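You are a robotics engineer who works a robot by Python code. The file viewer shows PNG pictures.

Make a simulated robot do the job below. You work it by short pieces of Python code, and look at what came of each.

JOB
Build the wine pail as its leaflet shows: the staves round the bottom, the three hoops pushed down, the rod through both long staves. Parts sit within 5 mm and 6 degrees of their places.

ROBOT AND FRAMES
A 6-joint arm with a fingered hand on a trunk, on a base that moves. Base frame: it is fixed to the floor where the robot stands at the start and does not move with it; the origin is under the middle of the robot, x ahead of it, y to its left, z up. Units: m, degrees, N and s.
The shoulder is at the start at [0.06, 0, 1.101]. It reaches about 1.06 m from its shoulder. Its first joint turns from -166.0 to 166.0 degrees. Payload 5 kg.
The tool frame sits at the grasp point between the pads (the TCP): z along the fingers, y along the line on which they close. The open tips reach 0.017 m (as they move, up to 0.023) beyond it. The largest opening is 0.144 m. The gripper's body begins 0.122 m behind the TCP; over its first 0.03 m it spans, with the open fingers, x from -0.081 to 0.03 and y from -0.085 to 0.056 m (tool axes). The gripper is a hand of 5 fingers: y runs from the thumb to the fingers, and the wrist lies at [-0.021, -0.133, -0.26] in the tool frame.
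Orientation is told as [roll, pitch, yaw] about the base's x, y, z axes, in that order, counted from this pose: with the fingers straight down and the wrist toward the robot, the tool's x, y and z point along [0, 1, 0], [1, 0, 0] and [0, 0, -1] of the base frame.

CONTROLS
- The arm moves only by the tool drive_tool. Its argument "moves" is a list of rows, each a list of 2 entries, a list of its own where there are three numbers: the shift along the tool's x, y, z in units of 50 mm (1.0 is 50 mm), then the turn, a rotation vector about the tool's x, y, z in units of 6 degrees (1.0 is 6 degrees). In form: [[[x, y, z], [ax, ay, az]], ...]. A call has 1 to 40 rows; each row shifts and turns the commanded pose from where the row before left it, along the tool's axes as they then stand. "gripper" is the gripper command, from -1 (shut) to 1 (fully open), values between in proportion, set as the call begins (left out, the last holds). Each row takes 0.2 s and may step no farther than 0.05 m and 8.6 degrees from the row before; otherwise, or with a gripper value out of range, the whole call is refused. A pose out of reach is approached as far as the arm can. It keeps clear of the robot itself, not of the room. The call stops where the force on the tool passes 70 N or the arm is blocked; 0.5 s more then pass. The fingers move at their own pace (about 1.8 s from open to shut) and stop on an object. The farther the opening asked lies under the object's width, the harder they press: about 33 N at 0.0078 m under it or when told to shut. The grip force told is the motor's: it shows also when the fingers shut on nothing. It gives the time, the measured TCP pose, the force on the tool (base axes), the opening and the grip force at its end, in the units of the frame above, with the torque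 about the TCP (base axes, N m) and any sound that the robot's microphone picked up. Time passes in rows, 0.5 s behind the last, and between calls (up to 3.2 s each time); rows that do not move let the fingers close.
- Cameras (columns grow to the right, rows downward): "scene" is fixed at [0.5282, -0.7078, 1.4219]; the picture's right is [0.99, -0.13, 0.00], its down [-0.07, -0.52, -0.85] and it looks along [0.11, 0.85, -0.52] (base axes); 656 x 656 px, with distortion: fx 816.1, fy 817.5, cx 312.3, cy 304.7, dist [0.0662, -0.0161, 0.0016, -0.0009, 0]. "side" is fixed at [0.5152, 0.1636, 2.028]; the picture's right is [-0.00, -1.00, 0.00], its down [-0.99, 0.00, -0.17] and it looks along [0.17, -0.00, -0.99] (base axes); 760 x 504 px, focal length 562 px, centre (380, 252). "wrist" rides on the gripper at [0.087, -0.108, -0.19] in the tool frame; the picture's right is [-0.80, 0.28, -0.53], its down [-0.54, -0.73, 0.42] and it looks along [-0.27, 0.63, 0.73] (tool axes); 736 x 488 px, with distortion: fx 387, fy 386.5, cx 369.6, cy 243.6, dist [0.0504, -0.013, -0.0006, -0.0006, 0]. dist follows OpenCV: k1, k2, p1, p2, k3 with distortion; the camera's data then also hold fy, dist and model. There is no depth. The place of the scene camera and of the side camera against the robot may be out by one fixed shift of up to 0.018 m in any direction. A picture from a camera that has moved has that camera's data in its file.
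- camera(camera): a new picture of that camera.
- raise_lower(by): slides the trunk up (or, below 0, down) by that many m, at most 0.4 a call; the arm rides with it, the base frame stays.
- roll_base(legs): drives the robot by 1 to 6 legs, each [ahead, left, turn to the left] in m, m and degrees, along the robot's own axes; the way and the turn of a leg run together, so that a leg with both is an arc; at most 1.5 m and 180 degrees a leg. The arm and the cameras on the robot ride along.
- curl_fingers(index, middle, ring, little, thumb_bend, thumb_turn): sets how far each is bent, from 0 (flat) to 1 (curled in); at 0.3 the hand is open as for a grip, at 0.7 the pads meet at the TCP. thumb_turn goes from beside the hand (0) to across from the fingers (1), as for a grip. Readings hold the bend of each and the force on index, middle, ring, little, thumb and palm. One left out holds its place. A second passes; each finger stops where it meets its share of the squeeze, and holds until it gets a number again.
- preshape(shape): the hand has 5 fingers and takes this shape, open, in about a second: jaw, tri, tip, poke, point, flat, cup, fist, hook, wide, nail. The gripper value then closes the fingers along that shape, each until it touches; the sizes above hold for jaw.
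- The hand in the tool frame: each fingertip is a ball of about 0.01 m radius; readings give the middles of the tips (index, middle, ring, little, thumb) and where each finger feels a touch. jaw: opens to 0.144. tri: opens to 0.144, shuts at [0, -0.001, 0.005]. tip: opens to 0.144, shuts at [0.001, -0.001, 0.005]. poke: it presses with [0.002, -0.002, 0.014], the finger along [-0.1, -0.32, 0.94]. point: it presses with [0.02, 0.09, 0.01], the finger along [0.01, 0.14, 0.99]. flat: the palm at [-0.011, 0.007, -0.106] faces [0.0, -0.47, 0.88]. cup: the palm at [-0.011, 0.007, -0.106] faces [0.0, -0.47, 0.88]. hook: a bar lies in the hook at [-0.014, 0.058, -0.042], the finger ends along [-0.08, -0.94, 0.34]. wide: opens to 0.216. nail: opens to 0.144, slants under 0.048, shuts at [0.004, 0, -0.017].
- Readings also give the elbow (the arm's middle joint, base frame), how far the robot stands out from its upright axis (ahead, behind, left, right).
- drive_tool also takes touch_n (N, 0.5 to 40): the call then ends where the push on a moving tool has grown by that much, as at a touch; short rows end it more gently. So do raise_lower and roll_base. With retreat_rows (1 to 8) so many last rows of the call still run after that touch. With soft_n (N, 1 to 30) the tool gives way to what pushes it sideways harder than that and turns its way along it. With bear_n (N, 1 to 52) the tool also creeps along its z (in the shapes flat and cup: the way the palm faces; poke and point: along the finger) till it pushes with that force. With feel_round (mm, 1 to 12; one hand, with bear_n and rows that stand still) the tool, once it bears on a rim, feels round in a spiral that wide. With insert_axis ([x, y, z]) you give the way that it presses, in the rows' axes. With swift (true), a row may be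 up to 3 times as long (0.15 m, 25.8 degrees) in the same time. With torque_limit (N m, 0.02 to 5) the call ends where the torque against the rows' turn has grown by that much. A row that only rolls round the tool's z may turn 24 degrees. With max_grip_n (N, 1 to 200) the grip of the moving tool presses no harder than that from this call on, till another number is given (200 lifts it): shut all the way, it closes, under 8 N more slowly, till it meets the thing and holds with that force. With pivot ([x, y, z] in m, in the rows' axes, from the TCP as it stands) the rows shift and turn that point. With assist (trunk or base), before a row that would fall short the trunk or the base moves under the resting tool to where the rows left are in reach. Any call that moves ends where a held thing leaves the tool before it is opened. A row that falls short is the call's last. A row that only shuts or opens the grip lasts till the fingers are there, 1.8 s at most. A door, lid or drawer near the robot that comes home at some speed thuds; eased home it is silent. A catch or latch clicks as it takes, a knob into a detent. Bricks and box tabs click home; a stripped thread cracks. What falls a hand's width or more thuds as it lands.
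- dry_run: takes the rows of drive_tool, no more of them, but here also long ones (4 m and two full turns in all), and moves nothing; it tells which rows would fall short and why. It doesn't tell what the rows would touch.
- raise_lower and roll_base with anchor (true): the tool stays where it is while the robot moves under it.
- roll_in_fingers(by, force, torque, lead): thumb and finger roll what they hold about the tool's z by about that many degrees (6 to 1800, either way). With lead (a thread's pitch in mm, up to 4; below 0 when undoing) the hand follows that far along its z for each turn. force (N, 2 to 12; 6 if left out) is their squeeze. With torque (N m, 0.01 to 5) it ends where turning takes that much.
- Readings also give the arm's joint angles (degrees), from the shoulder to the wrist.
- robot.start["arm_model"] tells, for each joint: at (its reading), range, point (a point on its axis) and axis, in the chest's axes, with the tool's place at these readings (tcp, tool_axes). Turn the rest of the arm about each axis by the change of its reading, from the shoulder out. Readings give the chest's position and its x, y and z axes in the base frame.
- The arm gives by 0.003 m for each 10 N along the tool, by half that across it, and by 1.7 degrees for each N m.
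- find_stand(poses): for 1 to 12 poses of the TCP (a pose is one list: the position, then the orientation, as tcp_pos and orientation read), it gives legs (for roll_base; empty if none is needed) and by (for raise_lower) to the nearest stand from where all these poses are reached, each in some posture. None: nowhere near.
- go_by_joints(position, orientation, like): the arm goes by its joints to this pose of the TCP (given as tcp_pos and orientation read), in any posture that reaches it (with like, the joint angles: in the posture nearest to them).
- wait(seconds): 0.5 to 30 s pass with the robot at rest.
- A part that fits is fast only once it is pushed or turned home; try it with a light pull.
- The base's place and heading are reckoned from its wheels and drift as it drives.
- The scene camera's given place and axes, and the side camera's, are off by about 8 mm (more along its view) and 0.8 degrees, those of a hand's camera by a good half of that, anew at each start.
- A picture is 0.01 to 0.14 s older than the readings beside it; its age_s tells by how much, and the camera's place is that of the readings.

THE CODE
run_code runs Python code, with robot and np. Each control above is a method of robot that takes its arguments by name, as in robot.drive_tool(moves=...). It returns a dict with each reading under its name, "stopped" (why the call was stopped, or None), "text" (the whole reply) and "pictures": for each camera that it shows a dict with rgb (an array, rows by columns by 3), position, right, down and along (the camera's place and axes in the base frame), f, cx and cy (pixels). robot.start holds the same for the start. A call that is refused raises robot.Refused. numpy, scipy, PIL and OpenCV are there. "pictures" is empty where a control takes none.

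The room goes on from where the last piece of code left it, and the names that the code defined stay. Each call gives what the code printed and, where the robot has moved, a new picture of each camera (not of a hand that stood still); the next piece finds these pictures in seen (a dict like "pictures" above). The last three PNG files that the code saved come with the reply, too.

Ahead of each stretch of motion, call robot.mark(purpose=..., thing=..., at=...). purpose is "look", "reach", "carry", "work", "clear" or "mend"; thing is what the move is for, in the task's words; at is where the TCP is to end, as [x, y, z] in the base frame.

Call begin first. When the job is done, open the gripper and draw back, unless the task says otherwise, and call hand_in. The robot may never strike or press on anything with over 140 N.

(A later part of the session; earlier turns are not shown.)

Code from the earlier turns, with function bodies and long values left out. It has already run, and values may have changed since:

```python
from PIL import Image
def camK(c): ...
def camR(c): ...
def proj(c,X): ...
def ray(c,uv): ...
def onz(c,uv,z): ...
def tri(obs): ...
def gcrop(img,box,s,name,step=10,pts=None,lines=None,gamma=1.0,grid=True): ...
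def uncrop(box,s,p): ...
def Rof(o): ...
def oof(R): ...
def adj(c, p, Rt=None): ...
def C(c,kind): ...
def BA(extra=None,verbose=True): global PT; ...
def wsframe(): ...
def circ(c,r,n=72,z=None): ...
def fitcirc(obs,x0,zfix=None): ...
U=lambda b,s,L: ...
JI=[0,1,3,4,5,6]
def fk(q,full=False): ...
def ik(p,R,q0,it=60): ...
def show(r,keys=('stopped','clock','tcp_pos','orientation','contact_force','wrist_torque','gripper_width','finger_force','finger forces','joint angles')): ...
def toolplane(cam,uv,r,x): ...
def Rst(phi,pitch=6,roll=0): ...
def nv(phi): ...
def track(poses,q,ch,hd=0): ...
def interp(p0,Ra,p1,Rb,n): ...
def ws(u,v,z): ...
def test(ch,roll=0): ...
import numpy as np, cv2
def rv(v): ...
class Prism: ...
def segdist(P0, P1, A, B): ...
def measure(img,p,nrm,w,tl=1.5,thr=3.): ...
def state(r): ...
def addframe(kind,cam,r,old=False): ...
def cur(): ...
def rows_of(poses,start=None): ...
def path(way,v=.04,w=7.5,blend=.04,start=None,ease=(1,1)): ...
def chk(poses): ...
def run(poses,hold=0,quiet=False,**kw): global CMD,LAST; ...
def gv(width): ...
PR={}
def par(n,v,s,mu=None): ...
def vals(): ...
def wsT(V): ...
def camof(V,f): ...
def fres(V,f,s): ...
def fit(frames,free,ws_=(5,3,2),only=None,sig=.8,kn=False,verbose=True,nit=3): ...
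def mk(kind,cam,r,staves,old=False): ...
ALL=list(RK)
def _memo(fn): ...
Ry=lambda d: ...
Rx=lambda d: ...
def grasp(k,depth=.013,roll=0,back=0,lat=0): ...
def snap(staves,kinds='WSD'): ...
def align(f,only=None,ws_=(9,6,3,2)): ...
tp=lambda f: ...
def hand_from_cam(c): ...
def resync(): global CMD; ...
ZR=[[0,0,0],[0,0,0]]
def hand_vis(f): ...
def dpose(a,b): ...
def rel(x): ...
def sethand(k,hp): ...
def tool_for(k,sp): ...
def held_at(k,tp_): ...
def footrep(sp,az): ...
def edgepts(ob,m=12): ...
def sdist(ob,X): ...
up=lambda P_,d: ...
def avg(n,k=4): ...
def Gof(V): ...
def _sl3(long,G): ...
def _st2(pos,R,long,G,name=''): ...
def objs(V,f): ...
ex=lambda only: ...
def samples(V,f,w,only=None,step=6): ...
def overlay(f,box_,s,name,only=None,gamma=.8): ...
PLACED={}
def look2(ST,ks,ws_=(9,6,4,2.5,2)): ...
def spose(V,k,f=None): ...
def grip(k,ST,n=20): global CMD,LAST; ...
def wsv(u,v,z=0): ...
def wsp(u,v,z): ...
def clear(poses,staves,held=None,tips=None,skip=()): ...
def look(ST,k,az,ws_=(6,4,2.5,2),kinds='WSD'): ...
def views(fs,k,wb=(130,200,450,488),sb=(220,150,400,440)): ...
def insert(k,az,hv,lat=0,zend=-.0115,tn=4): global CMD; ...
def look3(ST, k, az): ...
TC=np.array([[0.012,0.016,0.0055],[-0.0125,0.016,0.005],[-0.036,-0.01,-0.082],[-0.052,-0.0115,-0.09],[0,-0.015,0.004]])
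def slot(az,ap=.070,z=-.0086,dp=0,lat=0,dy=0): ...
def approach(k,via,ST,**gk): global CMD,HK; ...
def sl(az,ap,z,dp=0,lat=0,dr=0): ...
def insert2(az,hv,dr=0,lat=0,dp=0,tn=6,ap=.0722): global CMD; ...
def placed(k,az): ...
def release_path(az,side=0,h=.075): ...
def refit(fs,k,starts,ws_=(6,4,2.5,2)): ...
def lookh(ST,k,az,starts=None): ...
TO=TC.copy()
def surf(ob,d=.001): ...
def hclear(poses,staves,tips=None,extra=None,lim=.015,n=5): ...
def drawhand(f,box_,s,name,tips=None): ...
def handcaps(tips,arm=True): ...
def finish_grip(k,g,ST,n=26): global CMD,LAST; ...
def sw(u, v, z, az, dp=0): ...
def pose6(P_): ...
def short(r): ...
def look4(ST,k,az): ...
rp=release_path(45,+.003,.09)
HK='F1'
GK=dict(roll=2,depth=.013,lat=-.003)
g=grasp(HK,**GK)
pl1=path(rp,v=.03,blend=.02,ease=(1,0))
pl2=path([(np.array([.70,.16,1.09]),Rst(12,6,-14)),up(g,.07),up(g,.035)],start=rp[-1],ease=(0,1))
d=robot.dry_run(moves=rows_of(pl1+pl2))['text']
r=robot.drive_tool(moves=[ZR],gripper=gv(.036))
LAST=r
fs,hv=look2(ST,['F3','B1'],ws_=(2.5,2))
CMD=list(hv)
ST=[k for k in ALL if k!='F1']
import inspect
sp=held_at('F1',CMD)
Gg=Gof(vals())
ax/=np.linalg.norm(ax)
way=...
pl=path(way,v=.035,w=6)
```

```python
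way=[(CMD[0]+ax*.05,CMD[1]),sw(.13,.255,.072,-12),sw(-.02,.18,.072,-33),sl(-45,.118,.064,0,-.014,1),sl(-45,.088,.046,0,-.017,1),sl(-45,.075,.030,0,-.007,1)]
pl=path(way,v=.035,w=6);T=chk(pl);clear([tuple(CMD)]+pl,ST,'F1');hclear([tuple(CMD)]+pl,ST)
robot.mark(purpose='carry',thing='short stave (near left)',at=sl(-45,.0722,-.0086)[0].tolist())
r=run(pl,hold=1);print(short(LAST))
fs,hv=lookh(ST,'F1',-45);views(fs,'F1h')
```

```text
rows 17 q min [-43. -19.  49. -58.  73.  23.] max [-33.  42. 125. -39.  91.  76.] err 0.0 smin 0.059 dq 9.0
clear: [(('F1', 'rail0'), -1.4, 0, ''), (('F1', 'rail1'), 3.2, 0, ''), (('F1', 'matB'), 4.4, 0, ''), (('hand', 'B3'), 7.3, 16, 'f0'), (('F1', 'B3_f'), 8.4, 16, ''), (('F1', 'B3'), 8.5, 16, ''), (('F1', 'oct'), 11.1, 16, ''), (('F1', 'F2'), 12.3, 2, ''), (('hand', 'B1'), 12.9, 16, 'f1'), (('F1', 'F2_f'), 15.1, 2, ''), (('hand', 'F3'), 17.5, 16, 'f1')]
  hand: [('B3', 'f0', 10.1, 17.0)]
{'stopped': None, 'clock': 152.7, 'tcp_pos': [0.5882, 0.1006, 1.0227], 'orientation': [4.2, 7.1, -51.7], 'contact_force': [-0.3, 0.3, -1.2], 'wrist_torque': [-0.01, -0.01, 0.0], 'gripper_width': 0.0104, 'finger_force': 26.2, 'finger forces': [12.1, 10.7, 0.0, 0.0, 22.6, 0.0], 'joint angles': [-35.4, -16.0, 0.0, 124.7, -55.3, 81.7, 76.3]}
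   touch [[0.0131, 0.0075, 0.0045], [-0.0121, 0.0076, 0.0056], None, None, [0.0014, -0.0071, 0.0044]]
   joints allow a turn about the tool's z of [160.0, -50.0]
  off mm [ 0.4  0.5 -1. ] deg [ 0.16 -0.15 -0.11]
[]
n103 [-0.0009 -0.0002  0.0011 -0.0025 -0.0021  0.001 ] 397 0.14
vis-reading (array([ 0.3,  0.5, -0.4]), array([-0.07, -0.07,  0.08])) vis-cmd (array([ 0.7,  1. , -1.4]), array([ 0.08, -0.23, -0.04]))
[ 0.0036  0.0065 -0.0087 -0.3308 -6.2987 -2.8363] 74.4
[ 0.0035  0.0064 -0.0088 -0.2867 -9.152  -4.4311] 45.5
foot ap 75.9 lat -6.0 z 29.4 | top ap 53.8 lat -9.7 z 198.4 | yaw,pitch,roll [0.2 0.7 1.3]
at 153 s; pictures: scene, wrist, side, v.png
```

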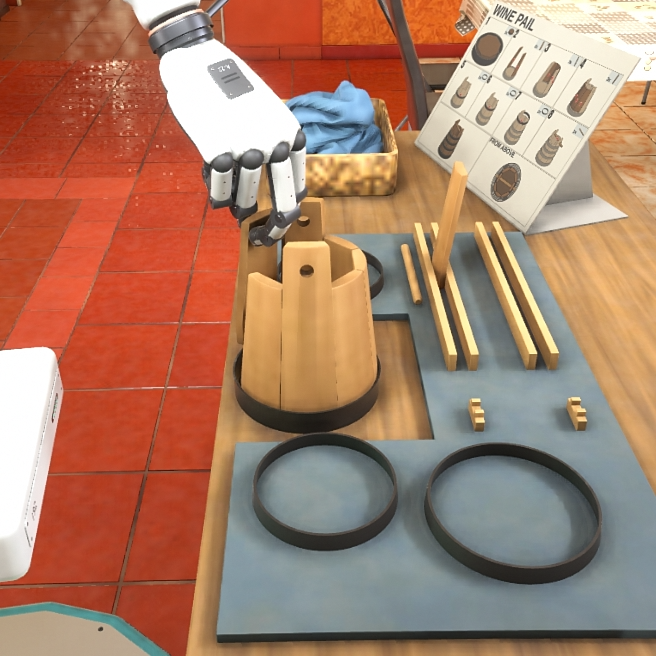

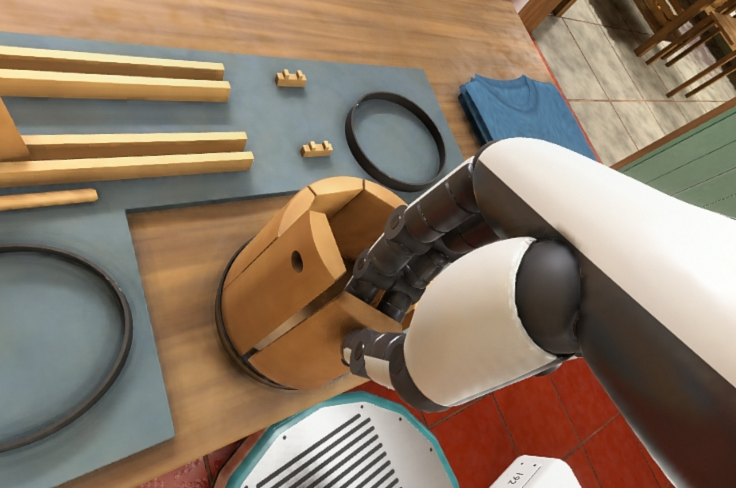

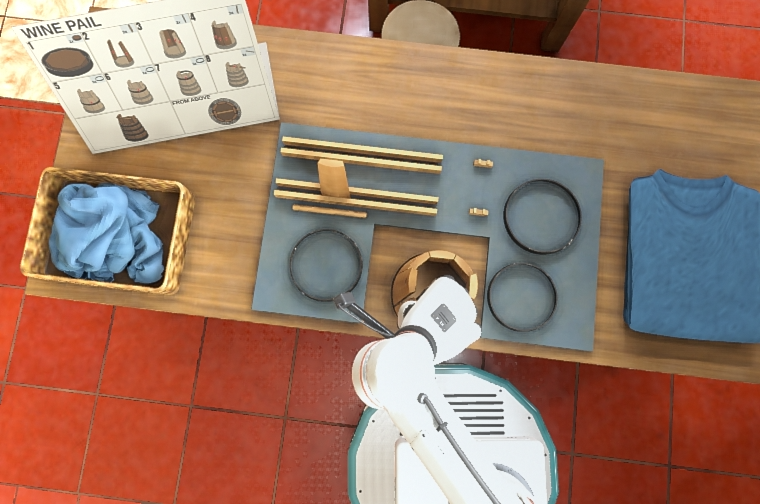

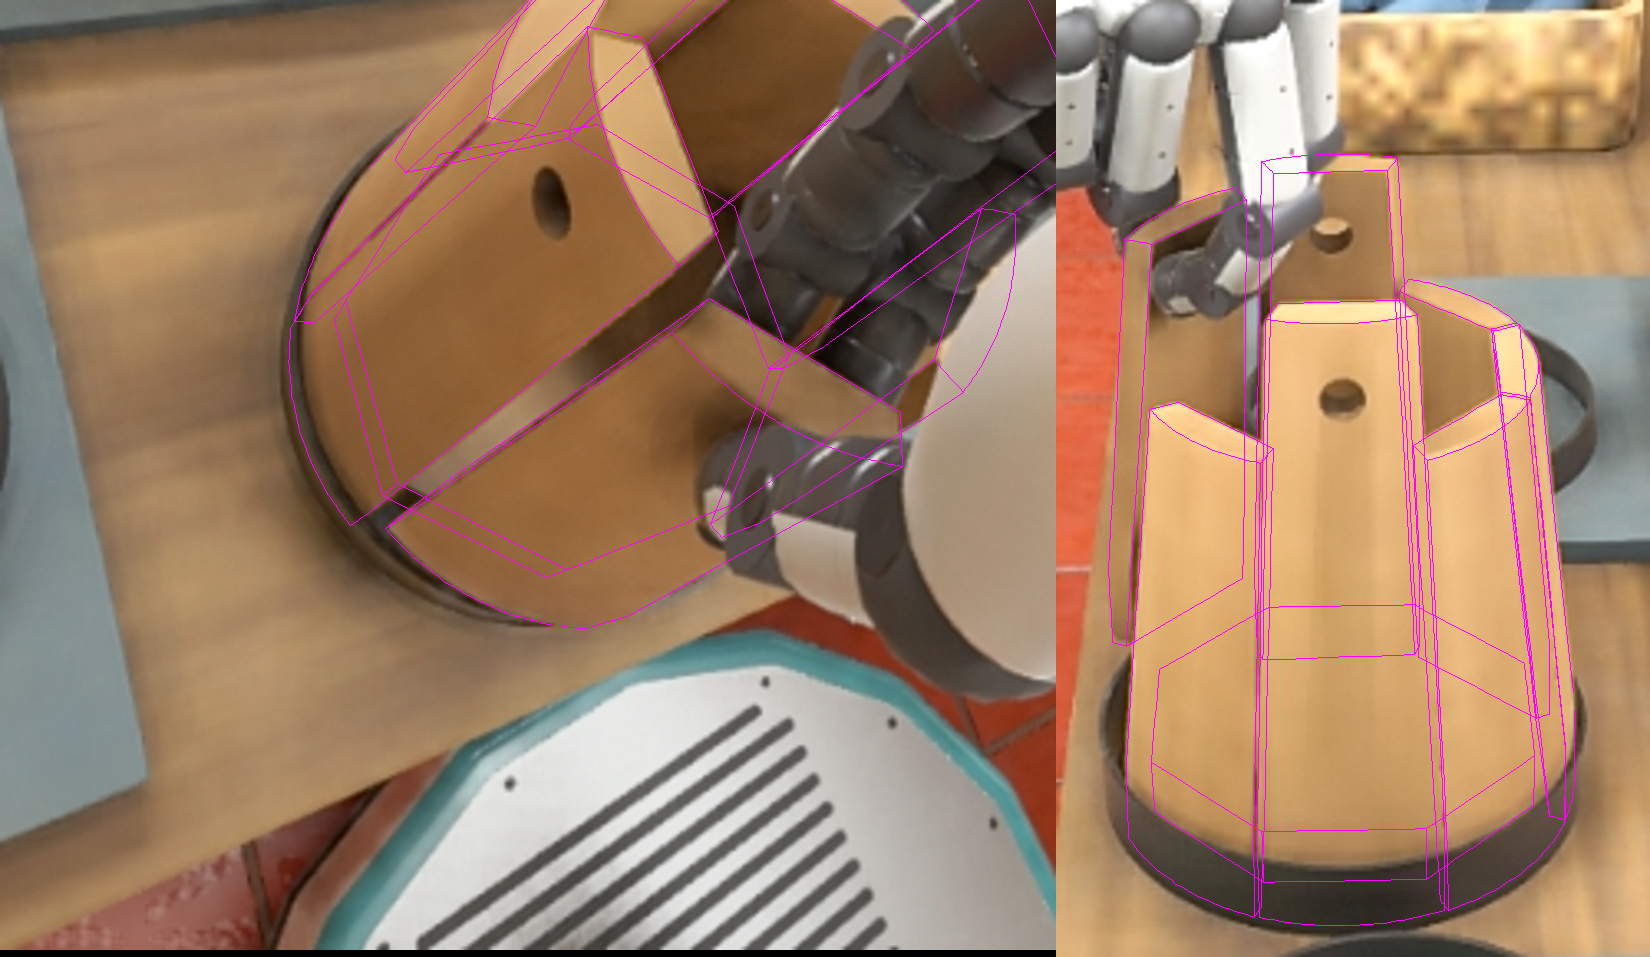

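```python
hclear([hv,sl(-45,.0722,.024,0,.0002,1),sl(-45,.0722,-.0112,0,.0002,0)],ST)
r=insert2(-45,hv,dr=1,lat=.0002)
fs,hv=look4(ST,'F1',-45);views(fs,'F1h')
```

```text
hand: [('B3', 'f0', 4.0, 1.0)]
{'stopped': None, 'clock': 155.3, 'tcp_pos': [0.5962, 0.1047, 0.9846], 'orientation': [3.0, 6.3, -51.4], 'contact_force': [0.5, -0.9, 3.3], 'wrist_torque': [0.0, 0.04, 0.02], 'gripper_width': 0.0108, 'finger_force': 26.1, 'finger forces': [13.4, 10.8, 0.0, 0.0, 24.1, 0.0], 'joint angles': [-35.9, -11.9, 0.0, 126.8, -55.7, 76.7, 81.5]}
   touch [[0.0117, 0.0067, 0.0045], [-0.0111, 0.0065, 0.0047], None, None, [0.0011, -0.0072, 0.0038]]
   joints allow a turn about the tool's z of [160.0, -50.0]
  off mm [ 0.3 -0.1  2.6] deg [ 0.09 -0.07 -0.19]
n106 [-0.0005  0.0003  0.0012 -0.0029 -0.0001 -0.0022] 388 0.13
vis-cmd (array([-0.2,  0. ,  2.1]), array([-0.04, -0.17, -0.12]))
if unslipped: foot ap 72.0 lat -1.4 z -9.1 | top ap 52.5 lat -1.5 z 160.2 | yaw,pitch,roll [ 0.6 -0.1  0.1]
at 155 s; pictures: scene, wrist, side, v.png
```

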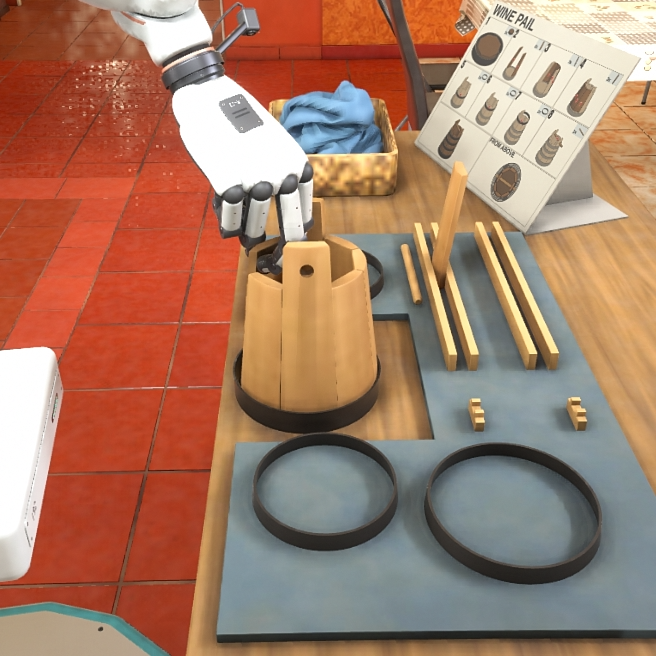

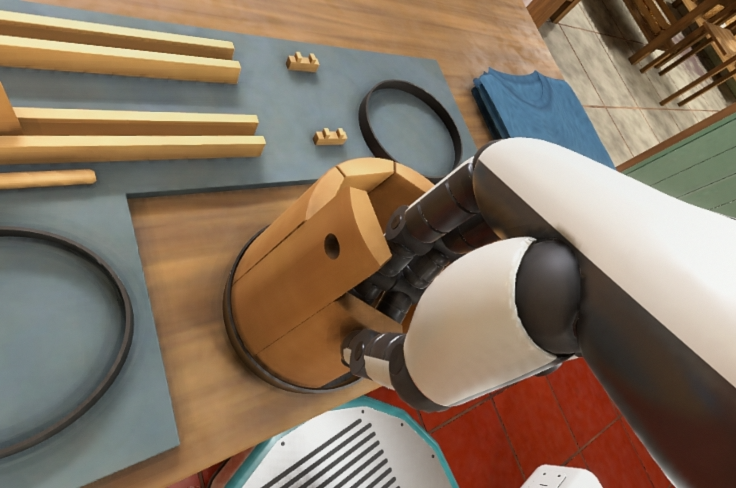

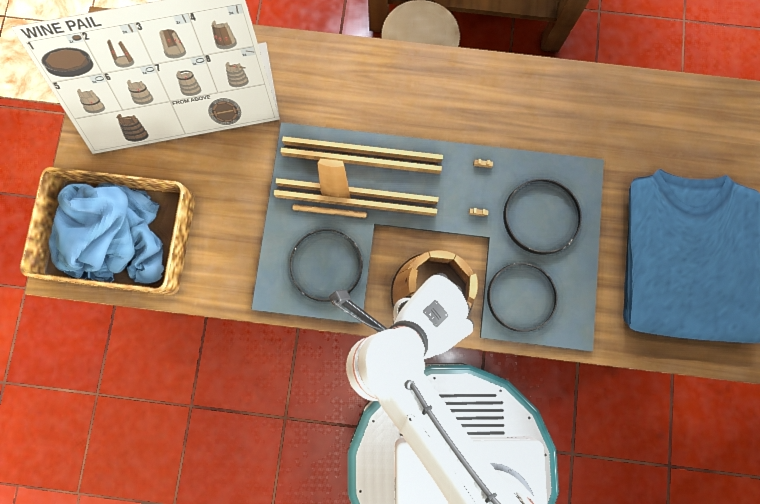

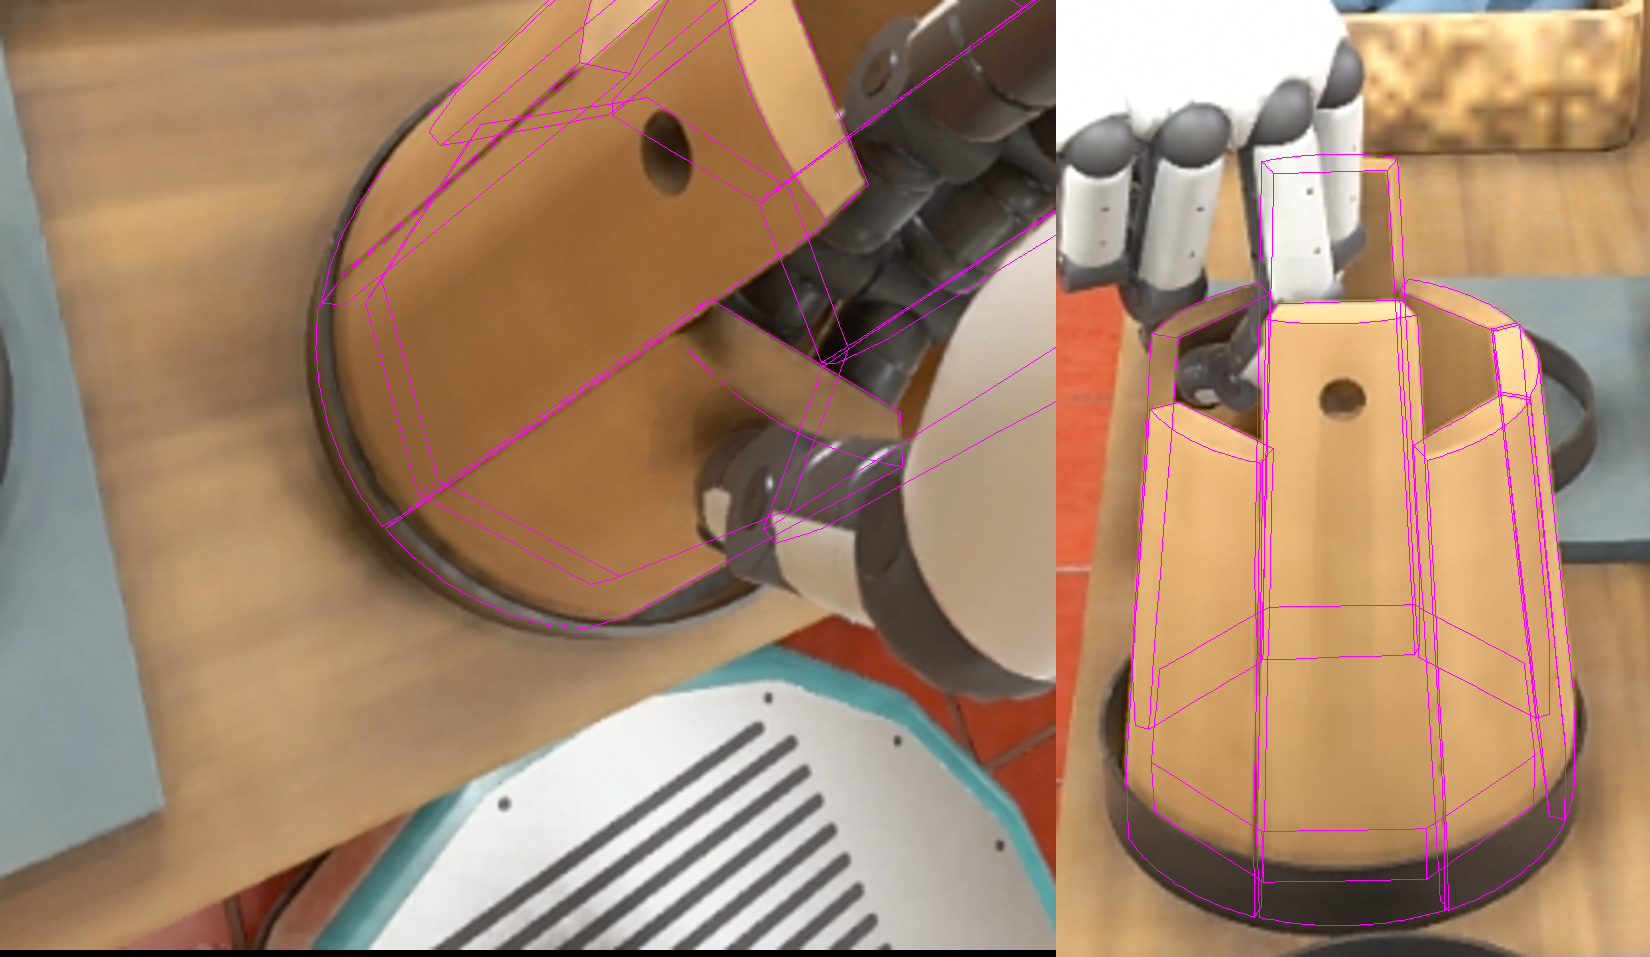

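```python
placed('F1',-45);PR['F1'][0][1]=-.0014;ST=list(ALL)
TCt=np.array(LAST['fingertips'])
print(np.array(TC),np.array(TO))
HKs=HK
for roll in (-13.5,-8,-4,0):
    g=grasp('F2',.012,roll,0,.001);sethand('F2',g);HK='F2'
    print(roll);hclear([sl(0,.092,.033),sl(0,.0712,.024),sl(0,.0712,-.0095)],[k for k in ALL if k!='F2'],TCt,lim=.02)
    hclear([sl(0,.0712,-.0095),up(sl(0,.0712,-.0095),.08)],[k for k in ALL if k!='F2'],TO,lim=.02)
    T=track([sl(0,.092,.033),sl(0,.0712,-.0095)],np.array(LAST['joint angles'])[JI],np.array(LAST['chest position']));print(T.round(1))
HK=HKs
```

```text
[[ 0.012   0.016   0.0055]
 [-0.0125  0.016   0.005 ]
 [-0.036  -0.01   -0.082 ]
 [-0.052  -0.0115 -0.09  ]
 [ 0.     -0.015   0.004 ]] [[ 0.012   0.026   0.0055]
 [-0.0125  0.026   0.005 ]
 [-0.036  -0.01   -0.082 ]
 [-0.052  -0.0115 -0.09  ]
 [ 0.     -0.027   0.004 ]]
-13.5
  hand: [('F1', 'f0', 2.6, 1.4), ('F3', 'f1', 2.8, 1.8), ('B3', 'f0', 3.2, 2.0), ('B1', 'f2', 7.9, 2.0), ('B1', 'f3', 9.9, 2.0), ('F1', 'th', 15.3, 2.0), ('F3', 'th', 18.8, 1.8)]
  hand: [('B3', 'f0', 3.1, 0.0), ('B1', 'f3', 6.1, 0.0), ('B1', 'f2', 6.7, 0.0), ('F3', 'f1', 11.1, 0.2), ('F1', 'f0', 11.4, 0.2)]
[[-34.3 -24.1 130.9 -52.7  71.3  29.4   0.    0.1]
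 [-31.7 -19.3 133.2 -52.   62.3  34.8   0.    0.1]]
-8
  hand: [('F3', 'f1', 2.4, 1.6), ('B1', 'f2', 2.4, 2.0), ('F1', 'f0', 2.6, 1.6), ('B1', 'f3', 4.7, 2.0), ('B3', 'f0', 10.5, 2.0), ('F1', 'th', 16.4, 2.0), ('F3', 'th', 18.7, 1.8)]
  hand: [('B1', 'f3', 0.7, 0.0), ('B1', 'f2', 1.3, 0.0), ('B3', 'f0', 10.4, 0.0), ('F3', 'f1', 10.7, 0.2), ('F1', 'f0', 11.2, 0.2)]
[[-30.3 -27.1 132.6 -46.2  66.3  28.    0.    0.1]
 [-27.8 -22.1 135.1 -45.4  57.   32.9   0.    0.1]]
-4
  hand: [('B1', 'f2', -1.4, 2.0), ('F3', 'f1', 2.0, 1.6), ('B1', 'f3', 2.3, 2.0), ('F1', 'f0', 2.4, 1.6), ('B3', 'f0', 15.3, 2.0), ('F1', 'th', 17.2, 2.0), ('F3', 'th', 18.6, 1.8)]
  hand: [('B1', 'f2', -2.8, 0.0), ('B1', 'f3', -2.3, 0.0), ('F3', 'f1', 10.5, 0.2), ('F1', 'f0', 11.1, 0.2), ('B3', 'f0', 15.4, 0.0)]
[[-27.1 -29.1 133.9 -41.   62.7  26.2   0.    0.1]
 [-24.8 -24.  136.4 -39.9  53.3  30.6   0.    0.1]]
0
  hand: [('B1', 'f2', -5.8, 2.0), ('F3', 'f1', 1.8, 1.6), ('F1', 'f0', 2.3, 1.6), ('B1', 'f3', 2.7, 2.0), ('F1', 'th', 17.6, 2.0), ('F3', 'th', 18.5, 1.8)]
  hand: [('B1', 'f2', -7.7, 0.0), ('B1', 'f3', -1.5, 0.0), ('F3', 'f1', 10.4, 0.2), ('F1', 'f0', 11.1, 0.2)]
[[-23.7 -31.  135.2 -35.2  59.3  23.7   0.    0.1]
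 [-21.5 -25.7 137.8 -33.7  49.7  27.5   0.    0.1]]
at 155 s; pictures: none, as the robot has not moved
```

```python
g=grasp('F2',.012,-12,0,.001);pre=grasp('F2',.012,-12,.035,.001)
rp=release_path(-45,-.003,.085)
mid=((rp[1][0]+pre[0])/2+[0,0,.035],interp(*rp[1],*pre,2)[0][1])
way=rp+[mid,up(pre,.018),pre]
pl=path(way,v=.04,w=6);chk(pl);hclear([tuple(CMD)]+pl,ST,TO)
print(robot.dry_run(moves=rows_of(pl))['text'])
robot.mark(purpose='clear',thing='short stave (near left)',at=rp[1][0].tolist())
r=robot.drive_tool(moves=[ZR],gripper=gv(.036));LAST=r;show(r);print(r['fingertips'])
robot.mark(purpose='reach',thing='short stave (near middle)',at=g[0].tolist())
r=run(pl,hold=1);print(short(LAST))
fs,hv=look2(ST,['F1','F3','B3']);views(fs,'F2')
```

```text
rows 13 q min [-36. -15.  53. -58.  78.  15.] max [-32.  39. 126. -52.  88.  79.] err 0.0 smin 0.064 dq 10.0
  hand: [('B3', 'f0', 8.5, 2.6), ('F1', 'th', 8.5, 0.0), ('F1', 'f0', 10.2, 1.2), ('F1', 'f1', 10.3, 1.2), ('B1', 'f1', 13.5, 1.4), ('B3', 'f1', 14.7, 4.4)]
every row is in reach
fingertips at the last pose, as now bent (base frame): [[0.888, 0.269, 1.02], [0.886, 0.244, 1.025], [0.879, 0.243, 1.127], [0.877, 0.229, 1.139], [0.859, 0.261, 1.027]]
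{'stopped': None, 'clock': 157.4, 'tcp_pos': [0.597, 0.1042, 0.9848], 'orientation': [2.8, 6.4, -51.4], 'contact_force': [1.2, -0.8, 0.7], 'wrist_torque': [0.0, -0.01, -0.01], 'gripper_width': 0.0368, 'finger_force': 0.0, 'finger forces': [0.0, 0.0, 0.1, 0.0, 0.0, 0.0], 'joint angles': [-35.8, -11.9, 0.0, 126.7, -55.6, 76.8, 81.3]}
   mean force [-0.11, 0.06, -0.03]
   joints allow a turn about the tool's z of [160.0, -50.0]
[[0.0122, 0.027, 0.0059], [-0.0117, 0.0281, 0.005], [-0.0356, -0.0102, -0.0789], [-0.0515, -0.0111, -0.0895], [-0.0009, -0.0285, 0.0038]]
{'stopped': None, 'clock': 161.5, 'tcp_pos': [0.8751, 0.2601, 1.0274], 'orientation': [-12.1, 7.9, -7.3], 'contact_force': [0.0, 0.2, -0.2], 'wrist_torque': [-0.02, -0.01, 0.0], 'gripper_width': 0.0366, 'finger_force': 0.1, 'finger forces': [0.1, 0.0, 0.1, 0.0, 0.1, 0.0], 'joint angles': [-31.7, 38.6, 0.0, 55.0, -51.7, 83.9, 15.5]}
   joints allow a turn about the tool's z of [30.0, -80.0]
  off mm [ 0.6 -0.4 -1.4] deg [-0.13  0.19  0.04]
[]
n109 [ 0.0009 -0.0002  0.0006  0.0011  0.0006  0.0008] 384 0.1
vis-reading (array([-1.1,  0.7,  1. ]), array([0.04, 0.06, 0.08])) vis-cmd (array([-0.5,  0.2, -0.3]), array([-0.09,  0.25,  0.12]))
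F1 foot ap 72.5 lat -0.9 z -8.6 | top ap 51.8 lat -1.6 z 160.6 | yaw,pitch,roll [0.8 0.3 0.3]
F3 foot ap 72.5 lat -2.3 z -8.9 | top ap 52.0 lat -1.4 z 160.4 | yaw,pitch,roll [2.7 0.2 0. ]
B3 foot ap 72.5 lat -1.9 z -8.6 | top ap 59.2 lat -1.2 z 161.4 | yaw,pitch,roll [ 2.8 -2.2 -0. ]
at 161 s; pictures: scene, wrist, side, v.png
```

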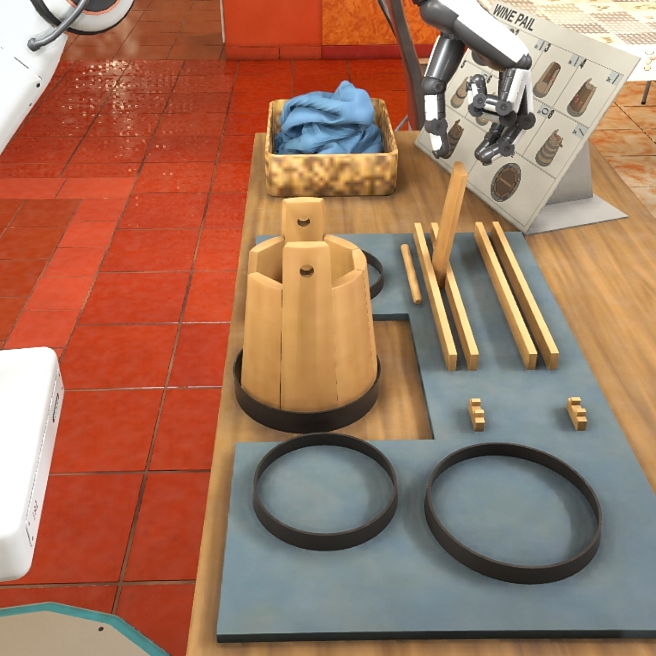

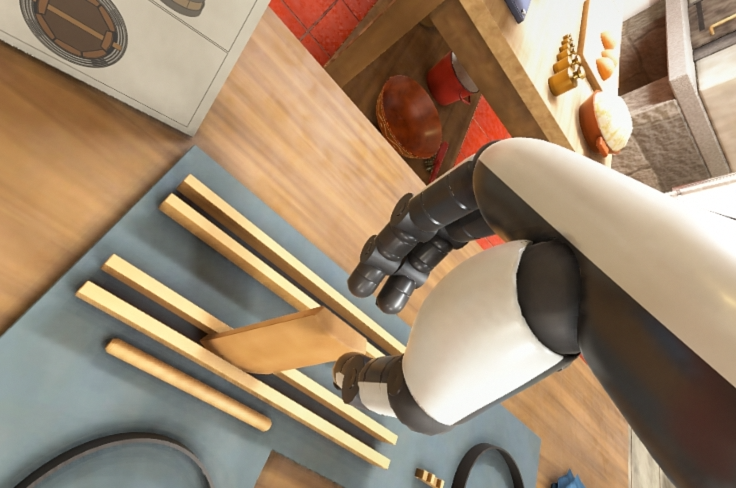

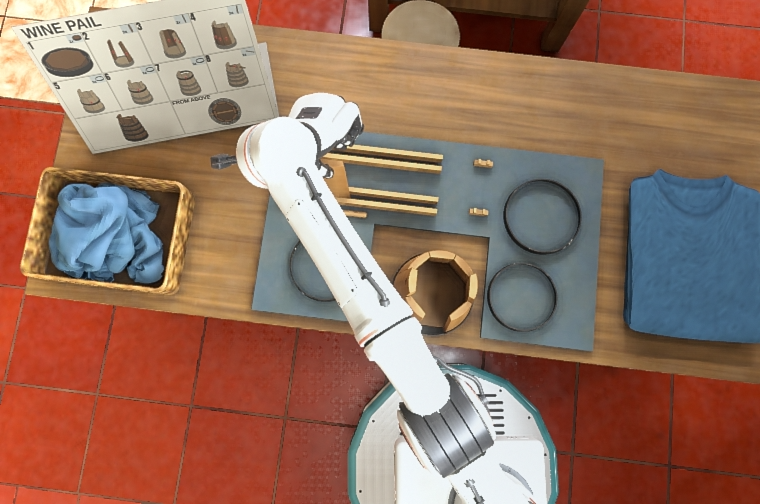

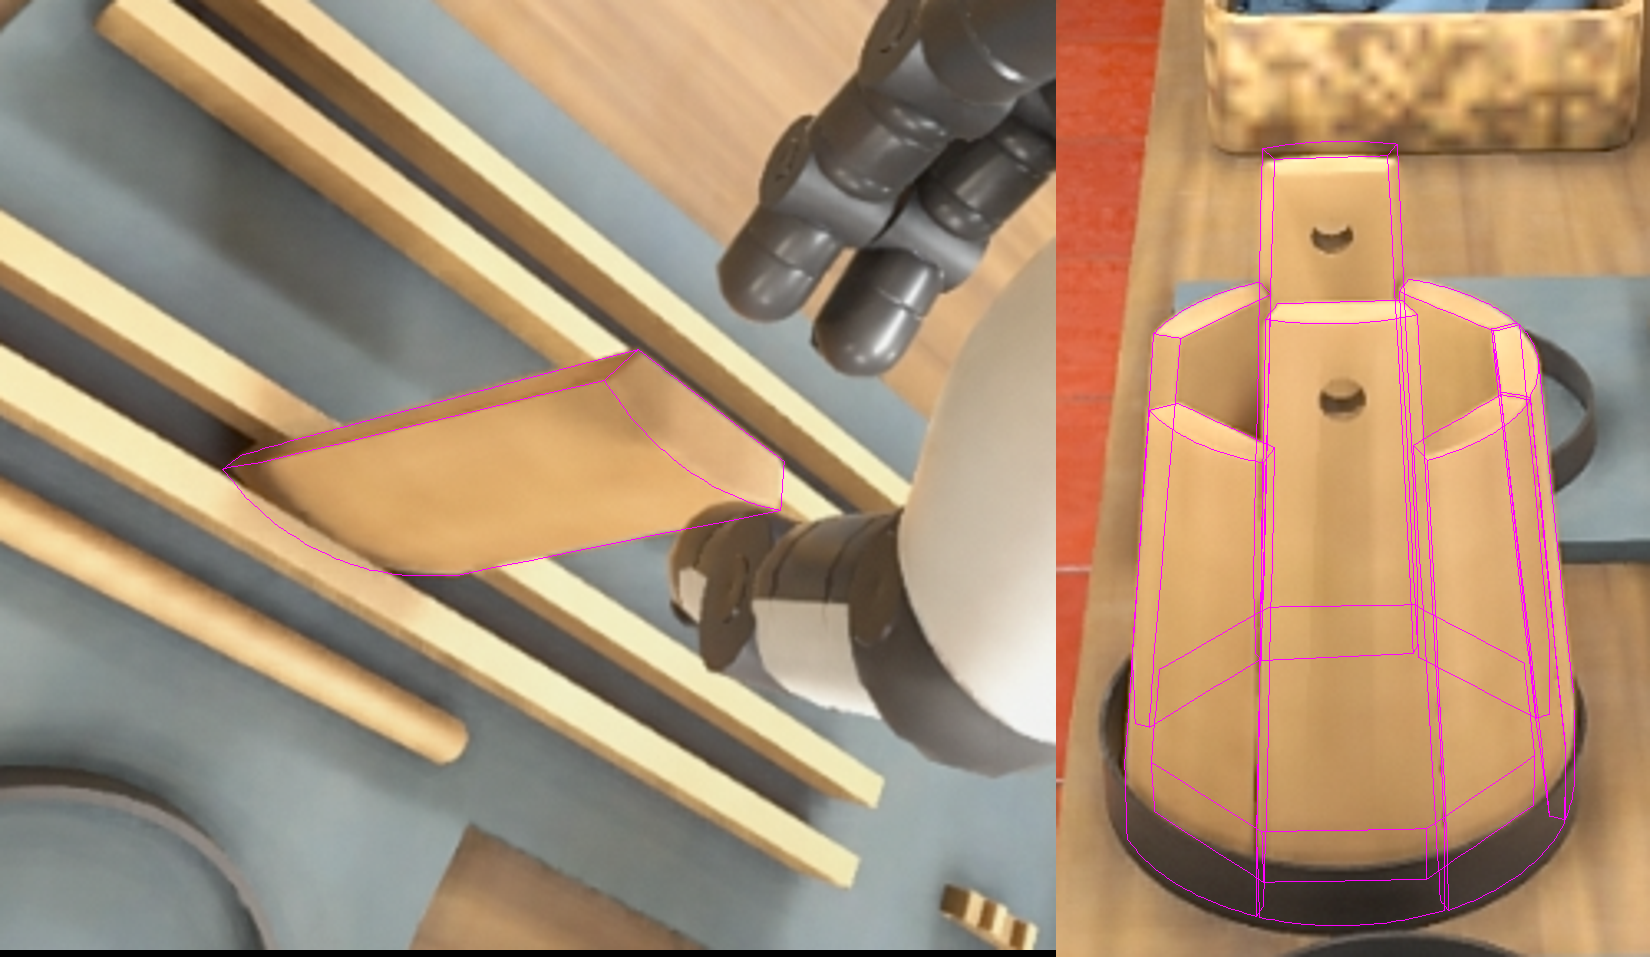

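```python
PR['B3'][0]=PR['B3'][1].copy();print(footrep(spose(vals(),'B3'),-90))
KEEP={'preF2':fs}
finish_grip('F2',g,ST);HK='F2';ST=[k for k in ALL if k!='F2']
```

```text
foot ap 72.5 lat -1.3 z -8.6 | top ap 51.9 lat -1.2 z 160.6 | yaw,pitch,roll [1.7 0.2 0.2]
n112 [ 0.0009 -0.0002  0.0006  0.0011  0.0006  0.0008] 385 0.11
vis-cmd (array([-0.5,  0.2, -0.3]), array([-0.08,  0.26,  0.12]))
n113 [ 0.0006 -0.001   0.0003 -0.0008 -0.0004  0.0007] 374 0.13
vis-cmd (array([ 0.3, -0.5,  0.4]), array([ 0.21, -0.22, -0.41]))
in hand [-0.0031  0.0062 -0.0071 -0.9579 -6.4438 11.7853]
{'stopped': None, 'clock': 164.3, 'tcp_pos': [0.8716, 0.261, 0.9947], 'orientation': [-11.7, 7.5, -7.7], 'contact_force': [0.7, 0.4, 1.0], 'wrist_torque': [0.02, 0.0, 0.03], 'gripper_width': 0.0103, 'finger_force': 18.4, 'finger forces': [0.4, 1.2, 0.0, 0.0, 1.7, 0.0], 'joint angles': [-31.9, 37.7, 0.0, 61.3, -50.7, 77.8, 21.4]}
   mean force [0.04, 0.0, 0.1]
   touch [[0.0116, 0.004, 0.0064], [-0.0118, 0.0029, 0.0066], None, None, [0.0008, -0.0104, 0.0041]]
   joints allow a turn about the tool's z of [40.0, -80.0]
[[0.0121, 0.0134, 0.0059], [-0.012, 0.0122, 0.0065], [-0.0343, -0.0092, -0.0779], [-0.0512, -0.0117, -0.0876], [-0.0003, -0.0206, 0.0032]] [0.68, 0.69, 0.95, 0.96, 0.65, 1.0]
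at 164 s; pictures: scene, wrist, side
```

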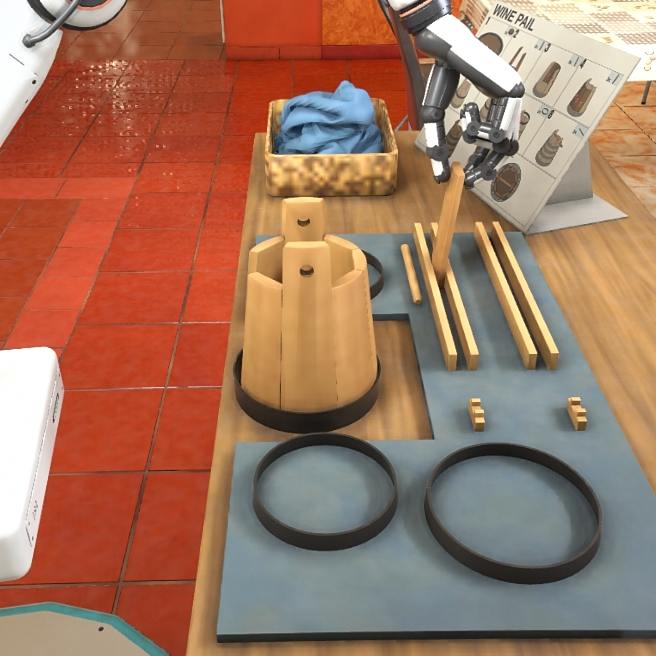

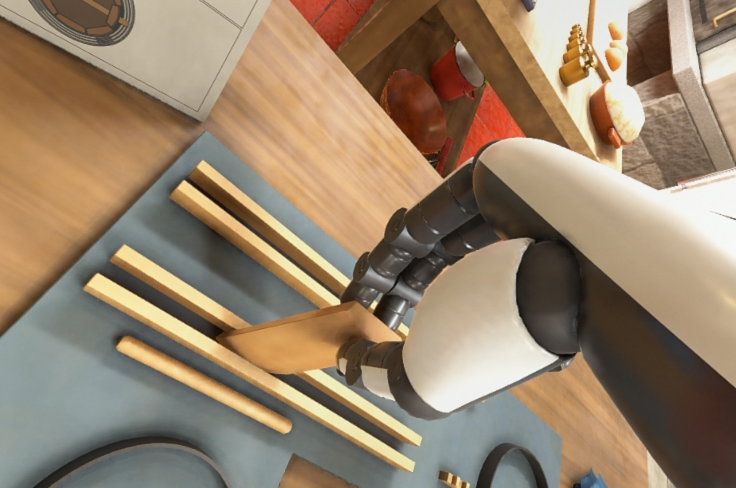

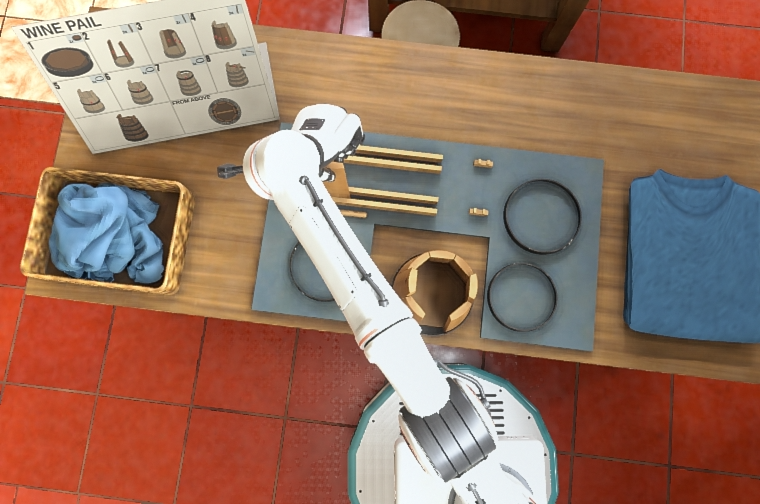

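```python
sp=held_at('F2',CMD);ax=sp[1]@np.array([Gg['k'],0,1]);ax/=np.linalg.norm(ax);print(ax)
way=[(CMD[0]+ax*.05,CMD[1]),sw(.13,.22,.07,0),sw(-.03,.17,.07,0),sw(-.128,.085,.062,0),sl(0,.122,.042,0,.002),sl(0,.096,.033)]
pl=path(way,v=.035,w=6);T=chk(pl);clear([tuple(CMD)]+pl,ST,'F2',tips=TC);hclear([tuple(CMD)]+pl,ST,TC)
print(robot.dry_run(moves=rows_of(pl))['text'])
```

```text
[ 0.1404 -0.0016  0.9901]
rows 17 q min [-48. -28.  54. -56.  69.  16.] max [-32.  39. 133. -50.  84.  38.] err 0.0 smin 0.066 dq 8.0
clear: [(('F2', 'rail0'), -1.7, 0, ''), (('F2', 'rail1'), 3.6, 0, ''), (('F2', 'matB'), 4.7, 0, ''), (('hand', 'B3'), 13.2, 16, 'f0'), (('F2', 'F3_f'), 15.8, 16, ''), (('F2', 'F3'), 16.0, 16, ''), (('F2', 'F1'), 16.2, 16, ''), (('hand', 'F1'), 16.3, 16, 'f0'), (('F2', 'F1_f'), 16.3, 16, '')]
  hand: []
every row is in reach
fingertips at the last pose, as now bent (base frame): [[0.568, 0.079, 1.018], [0.565, 0.056, 1.023], [0.552, 0.051, 1.112], [0.549, 0.036, 1.125], [0.534, 0.072, 1.026]]
at 164 s; pictures: scene, wrist, side
```

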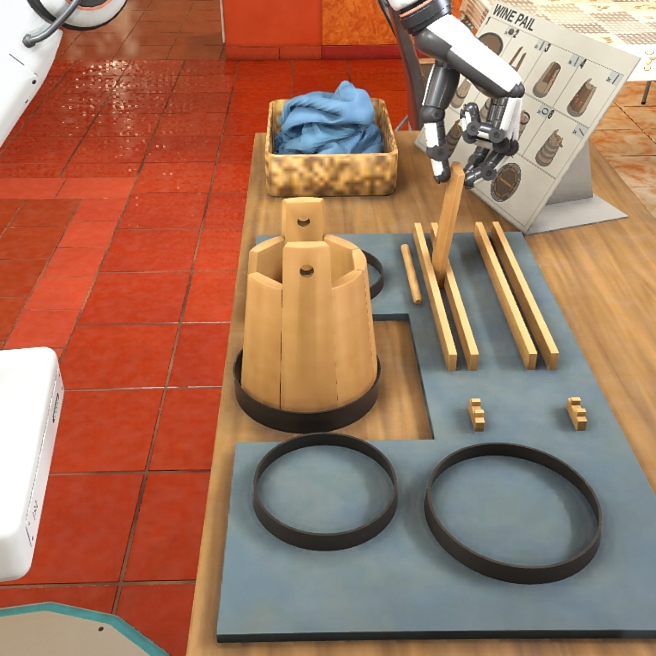

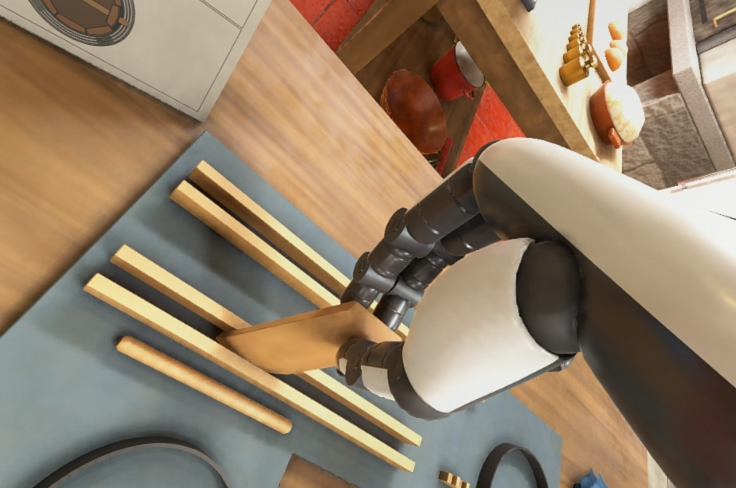

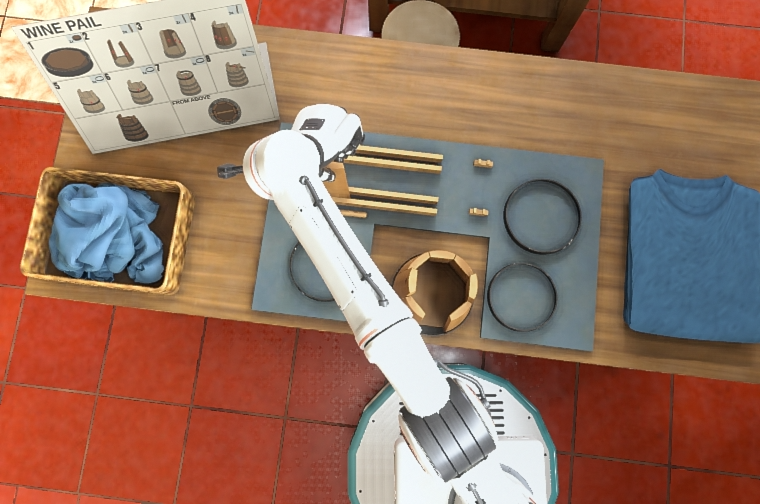

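```python
r=robot.drive_tool(moves=[ZR]);LAST=r;show(r);print(r['fingertips'])
assert r['finger forces'][4]>15
robot.mark(purpose='carry',thing='short stave (near middle)',at=sl(0,.0722,-.0086)[0].tolist())
r=run(pl,hold=1);print(short(LAST))
fs,hv=lookh(ST,'F2',0);views(fs,'F2h',wb=(170,200,490,488))
```

```text
{'stopped': None, 'clock': 165.0, 'tcp_pos': [0.8715, 0.2609, 0.9942], 'orientation': [-11.7, 7.5, -7.7], 'contact_force': [0.5, 0.1, -0.1], 'wrist_torque': [-0.02, 0.0, 0.0], 'gripper_width': 0.0093, 'finger_force': 26.1, 'finger forces': [12.7, 11.7, 0.1, 0.1, 24.2, 0.0], 'joint angles': [-31.9, 37.6, 0.0, 61.4, -50.7, 77.6, 21.5]}
   mean force [0.14, -0.07, 0.0]
   touch [[0.0116, 0.0058, 0.0057], [-0.0122, 0.0058, 0.0049], None, None, [-0.0011, -0.0086, 0.0031]]
   joints allow a turn about the tool's z of [40.0, -80.0]
[[0.0123, 0.0117, 0.0064], [-0.0125, 0.0125, 0.0049], [-0.0346, -0.0093, -0.0869], [-0.051, -0.009, -0.0944], [-0.0002, -0.0174, 0.0041]]
{'stopped': None, 'clock': 169.7, 'tcp_pos': [0.555, 0.0713, 1.0278], 'orientation': [-10.8, 6.3, -6.8], 'contact_force': [-0.3, -0.2, -0.7], 'wrist_torque': [0.0, -0.01, 0.05], 'gripper_width': 0.0092, 'finger_force': 26.1, 'finger forces': [12.6, 11.7, 0.0, 0.0, 24.0, 0.0], 'joint angles': [-33.0, -26.3, 0.0, 132.0, -50.3, 69.3, 29.4]}
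   touch [[0.0119, 0.0053, 0.0043], [-0.0126, 0.0063, 0.005], None, None, [0.0013, -0.0085, 0.0047]]
   joints allow a turn about the tool's z of [200.0, -140.0]
  off mm [ 0.5 -0.1  0.5] deg [-0.04  0.09  0.28]
[]
n114 [-0.     -0.0008  0.0011  0.0005 -0.0031  0.    ] 263 0.11
vis-reading (array([-0.2,  0.3, -0.3]), array([-0.17, -0.17, -0.09])) vis-cmd (array([0.2, 0.2, 0.3]), array([-0.22, -0.08,  0.2 ]))
[-0.0032  0.0046 -0.0077  0.4741 -6.7128 11.6058] 131.6
[-0.0032  0.0046 -0.0077  0.4726 -6.7217 11.5932] 131.9
foot ap 95.2 lat 0.4 z 33.8 | top ap 76.5 lat -1.1 z 203.2 | yaw,pitch,roll [ 2.4 -0.4  0.8]
at 170 s; pictures: scene, wrist, side, v.png
```

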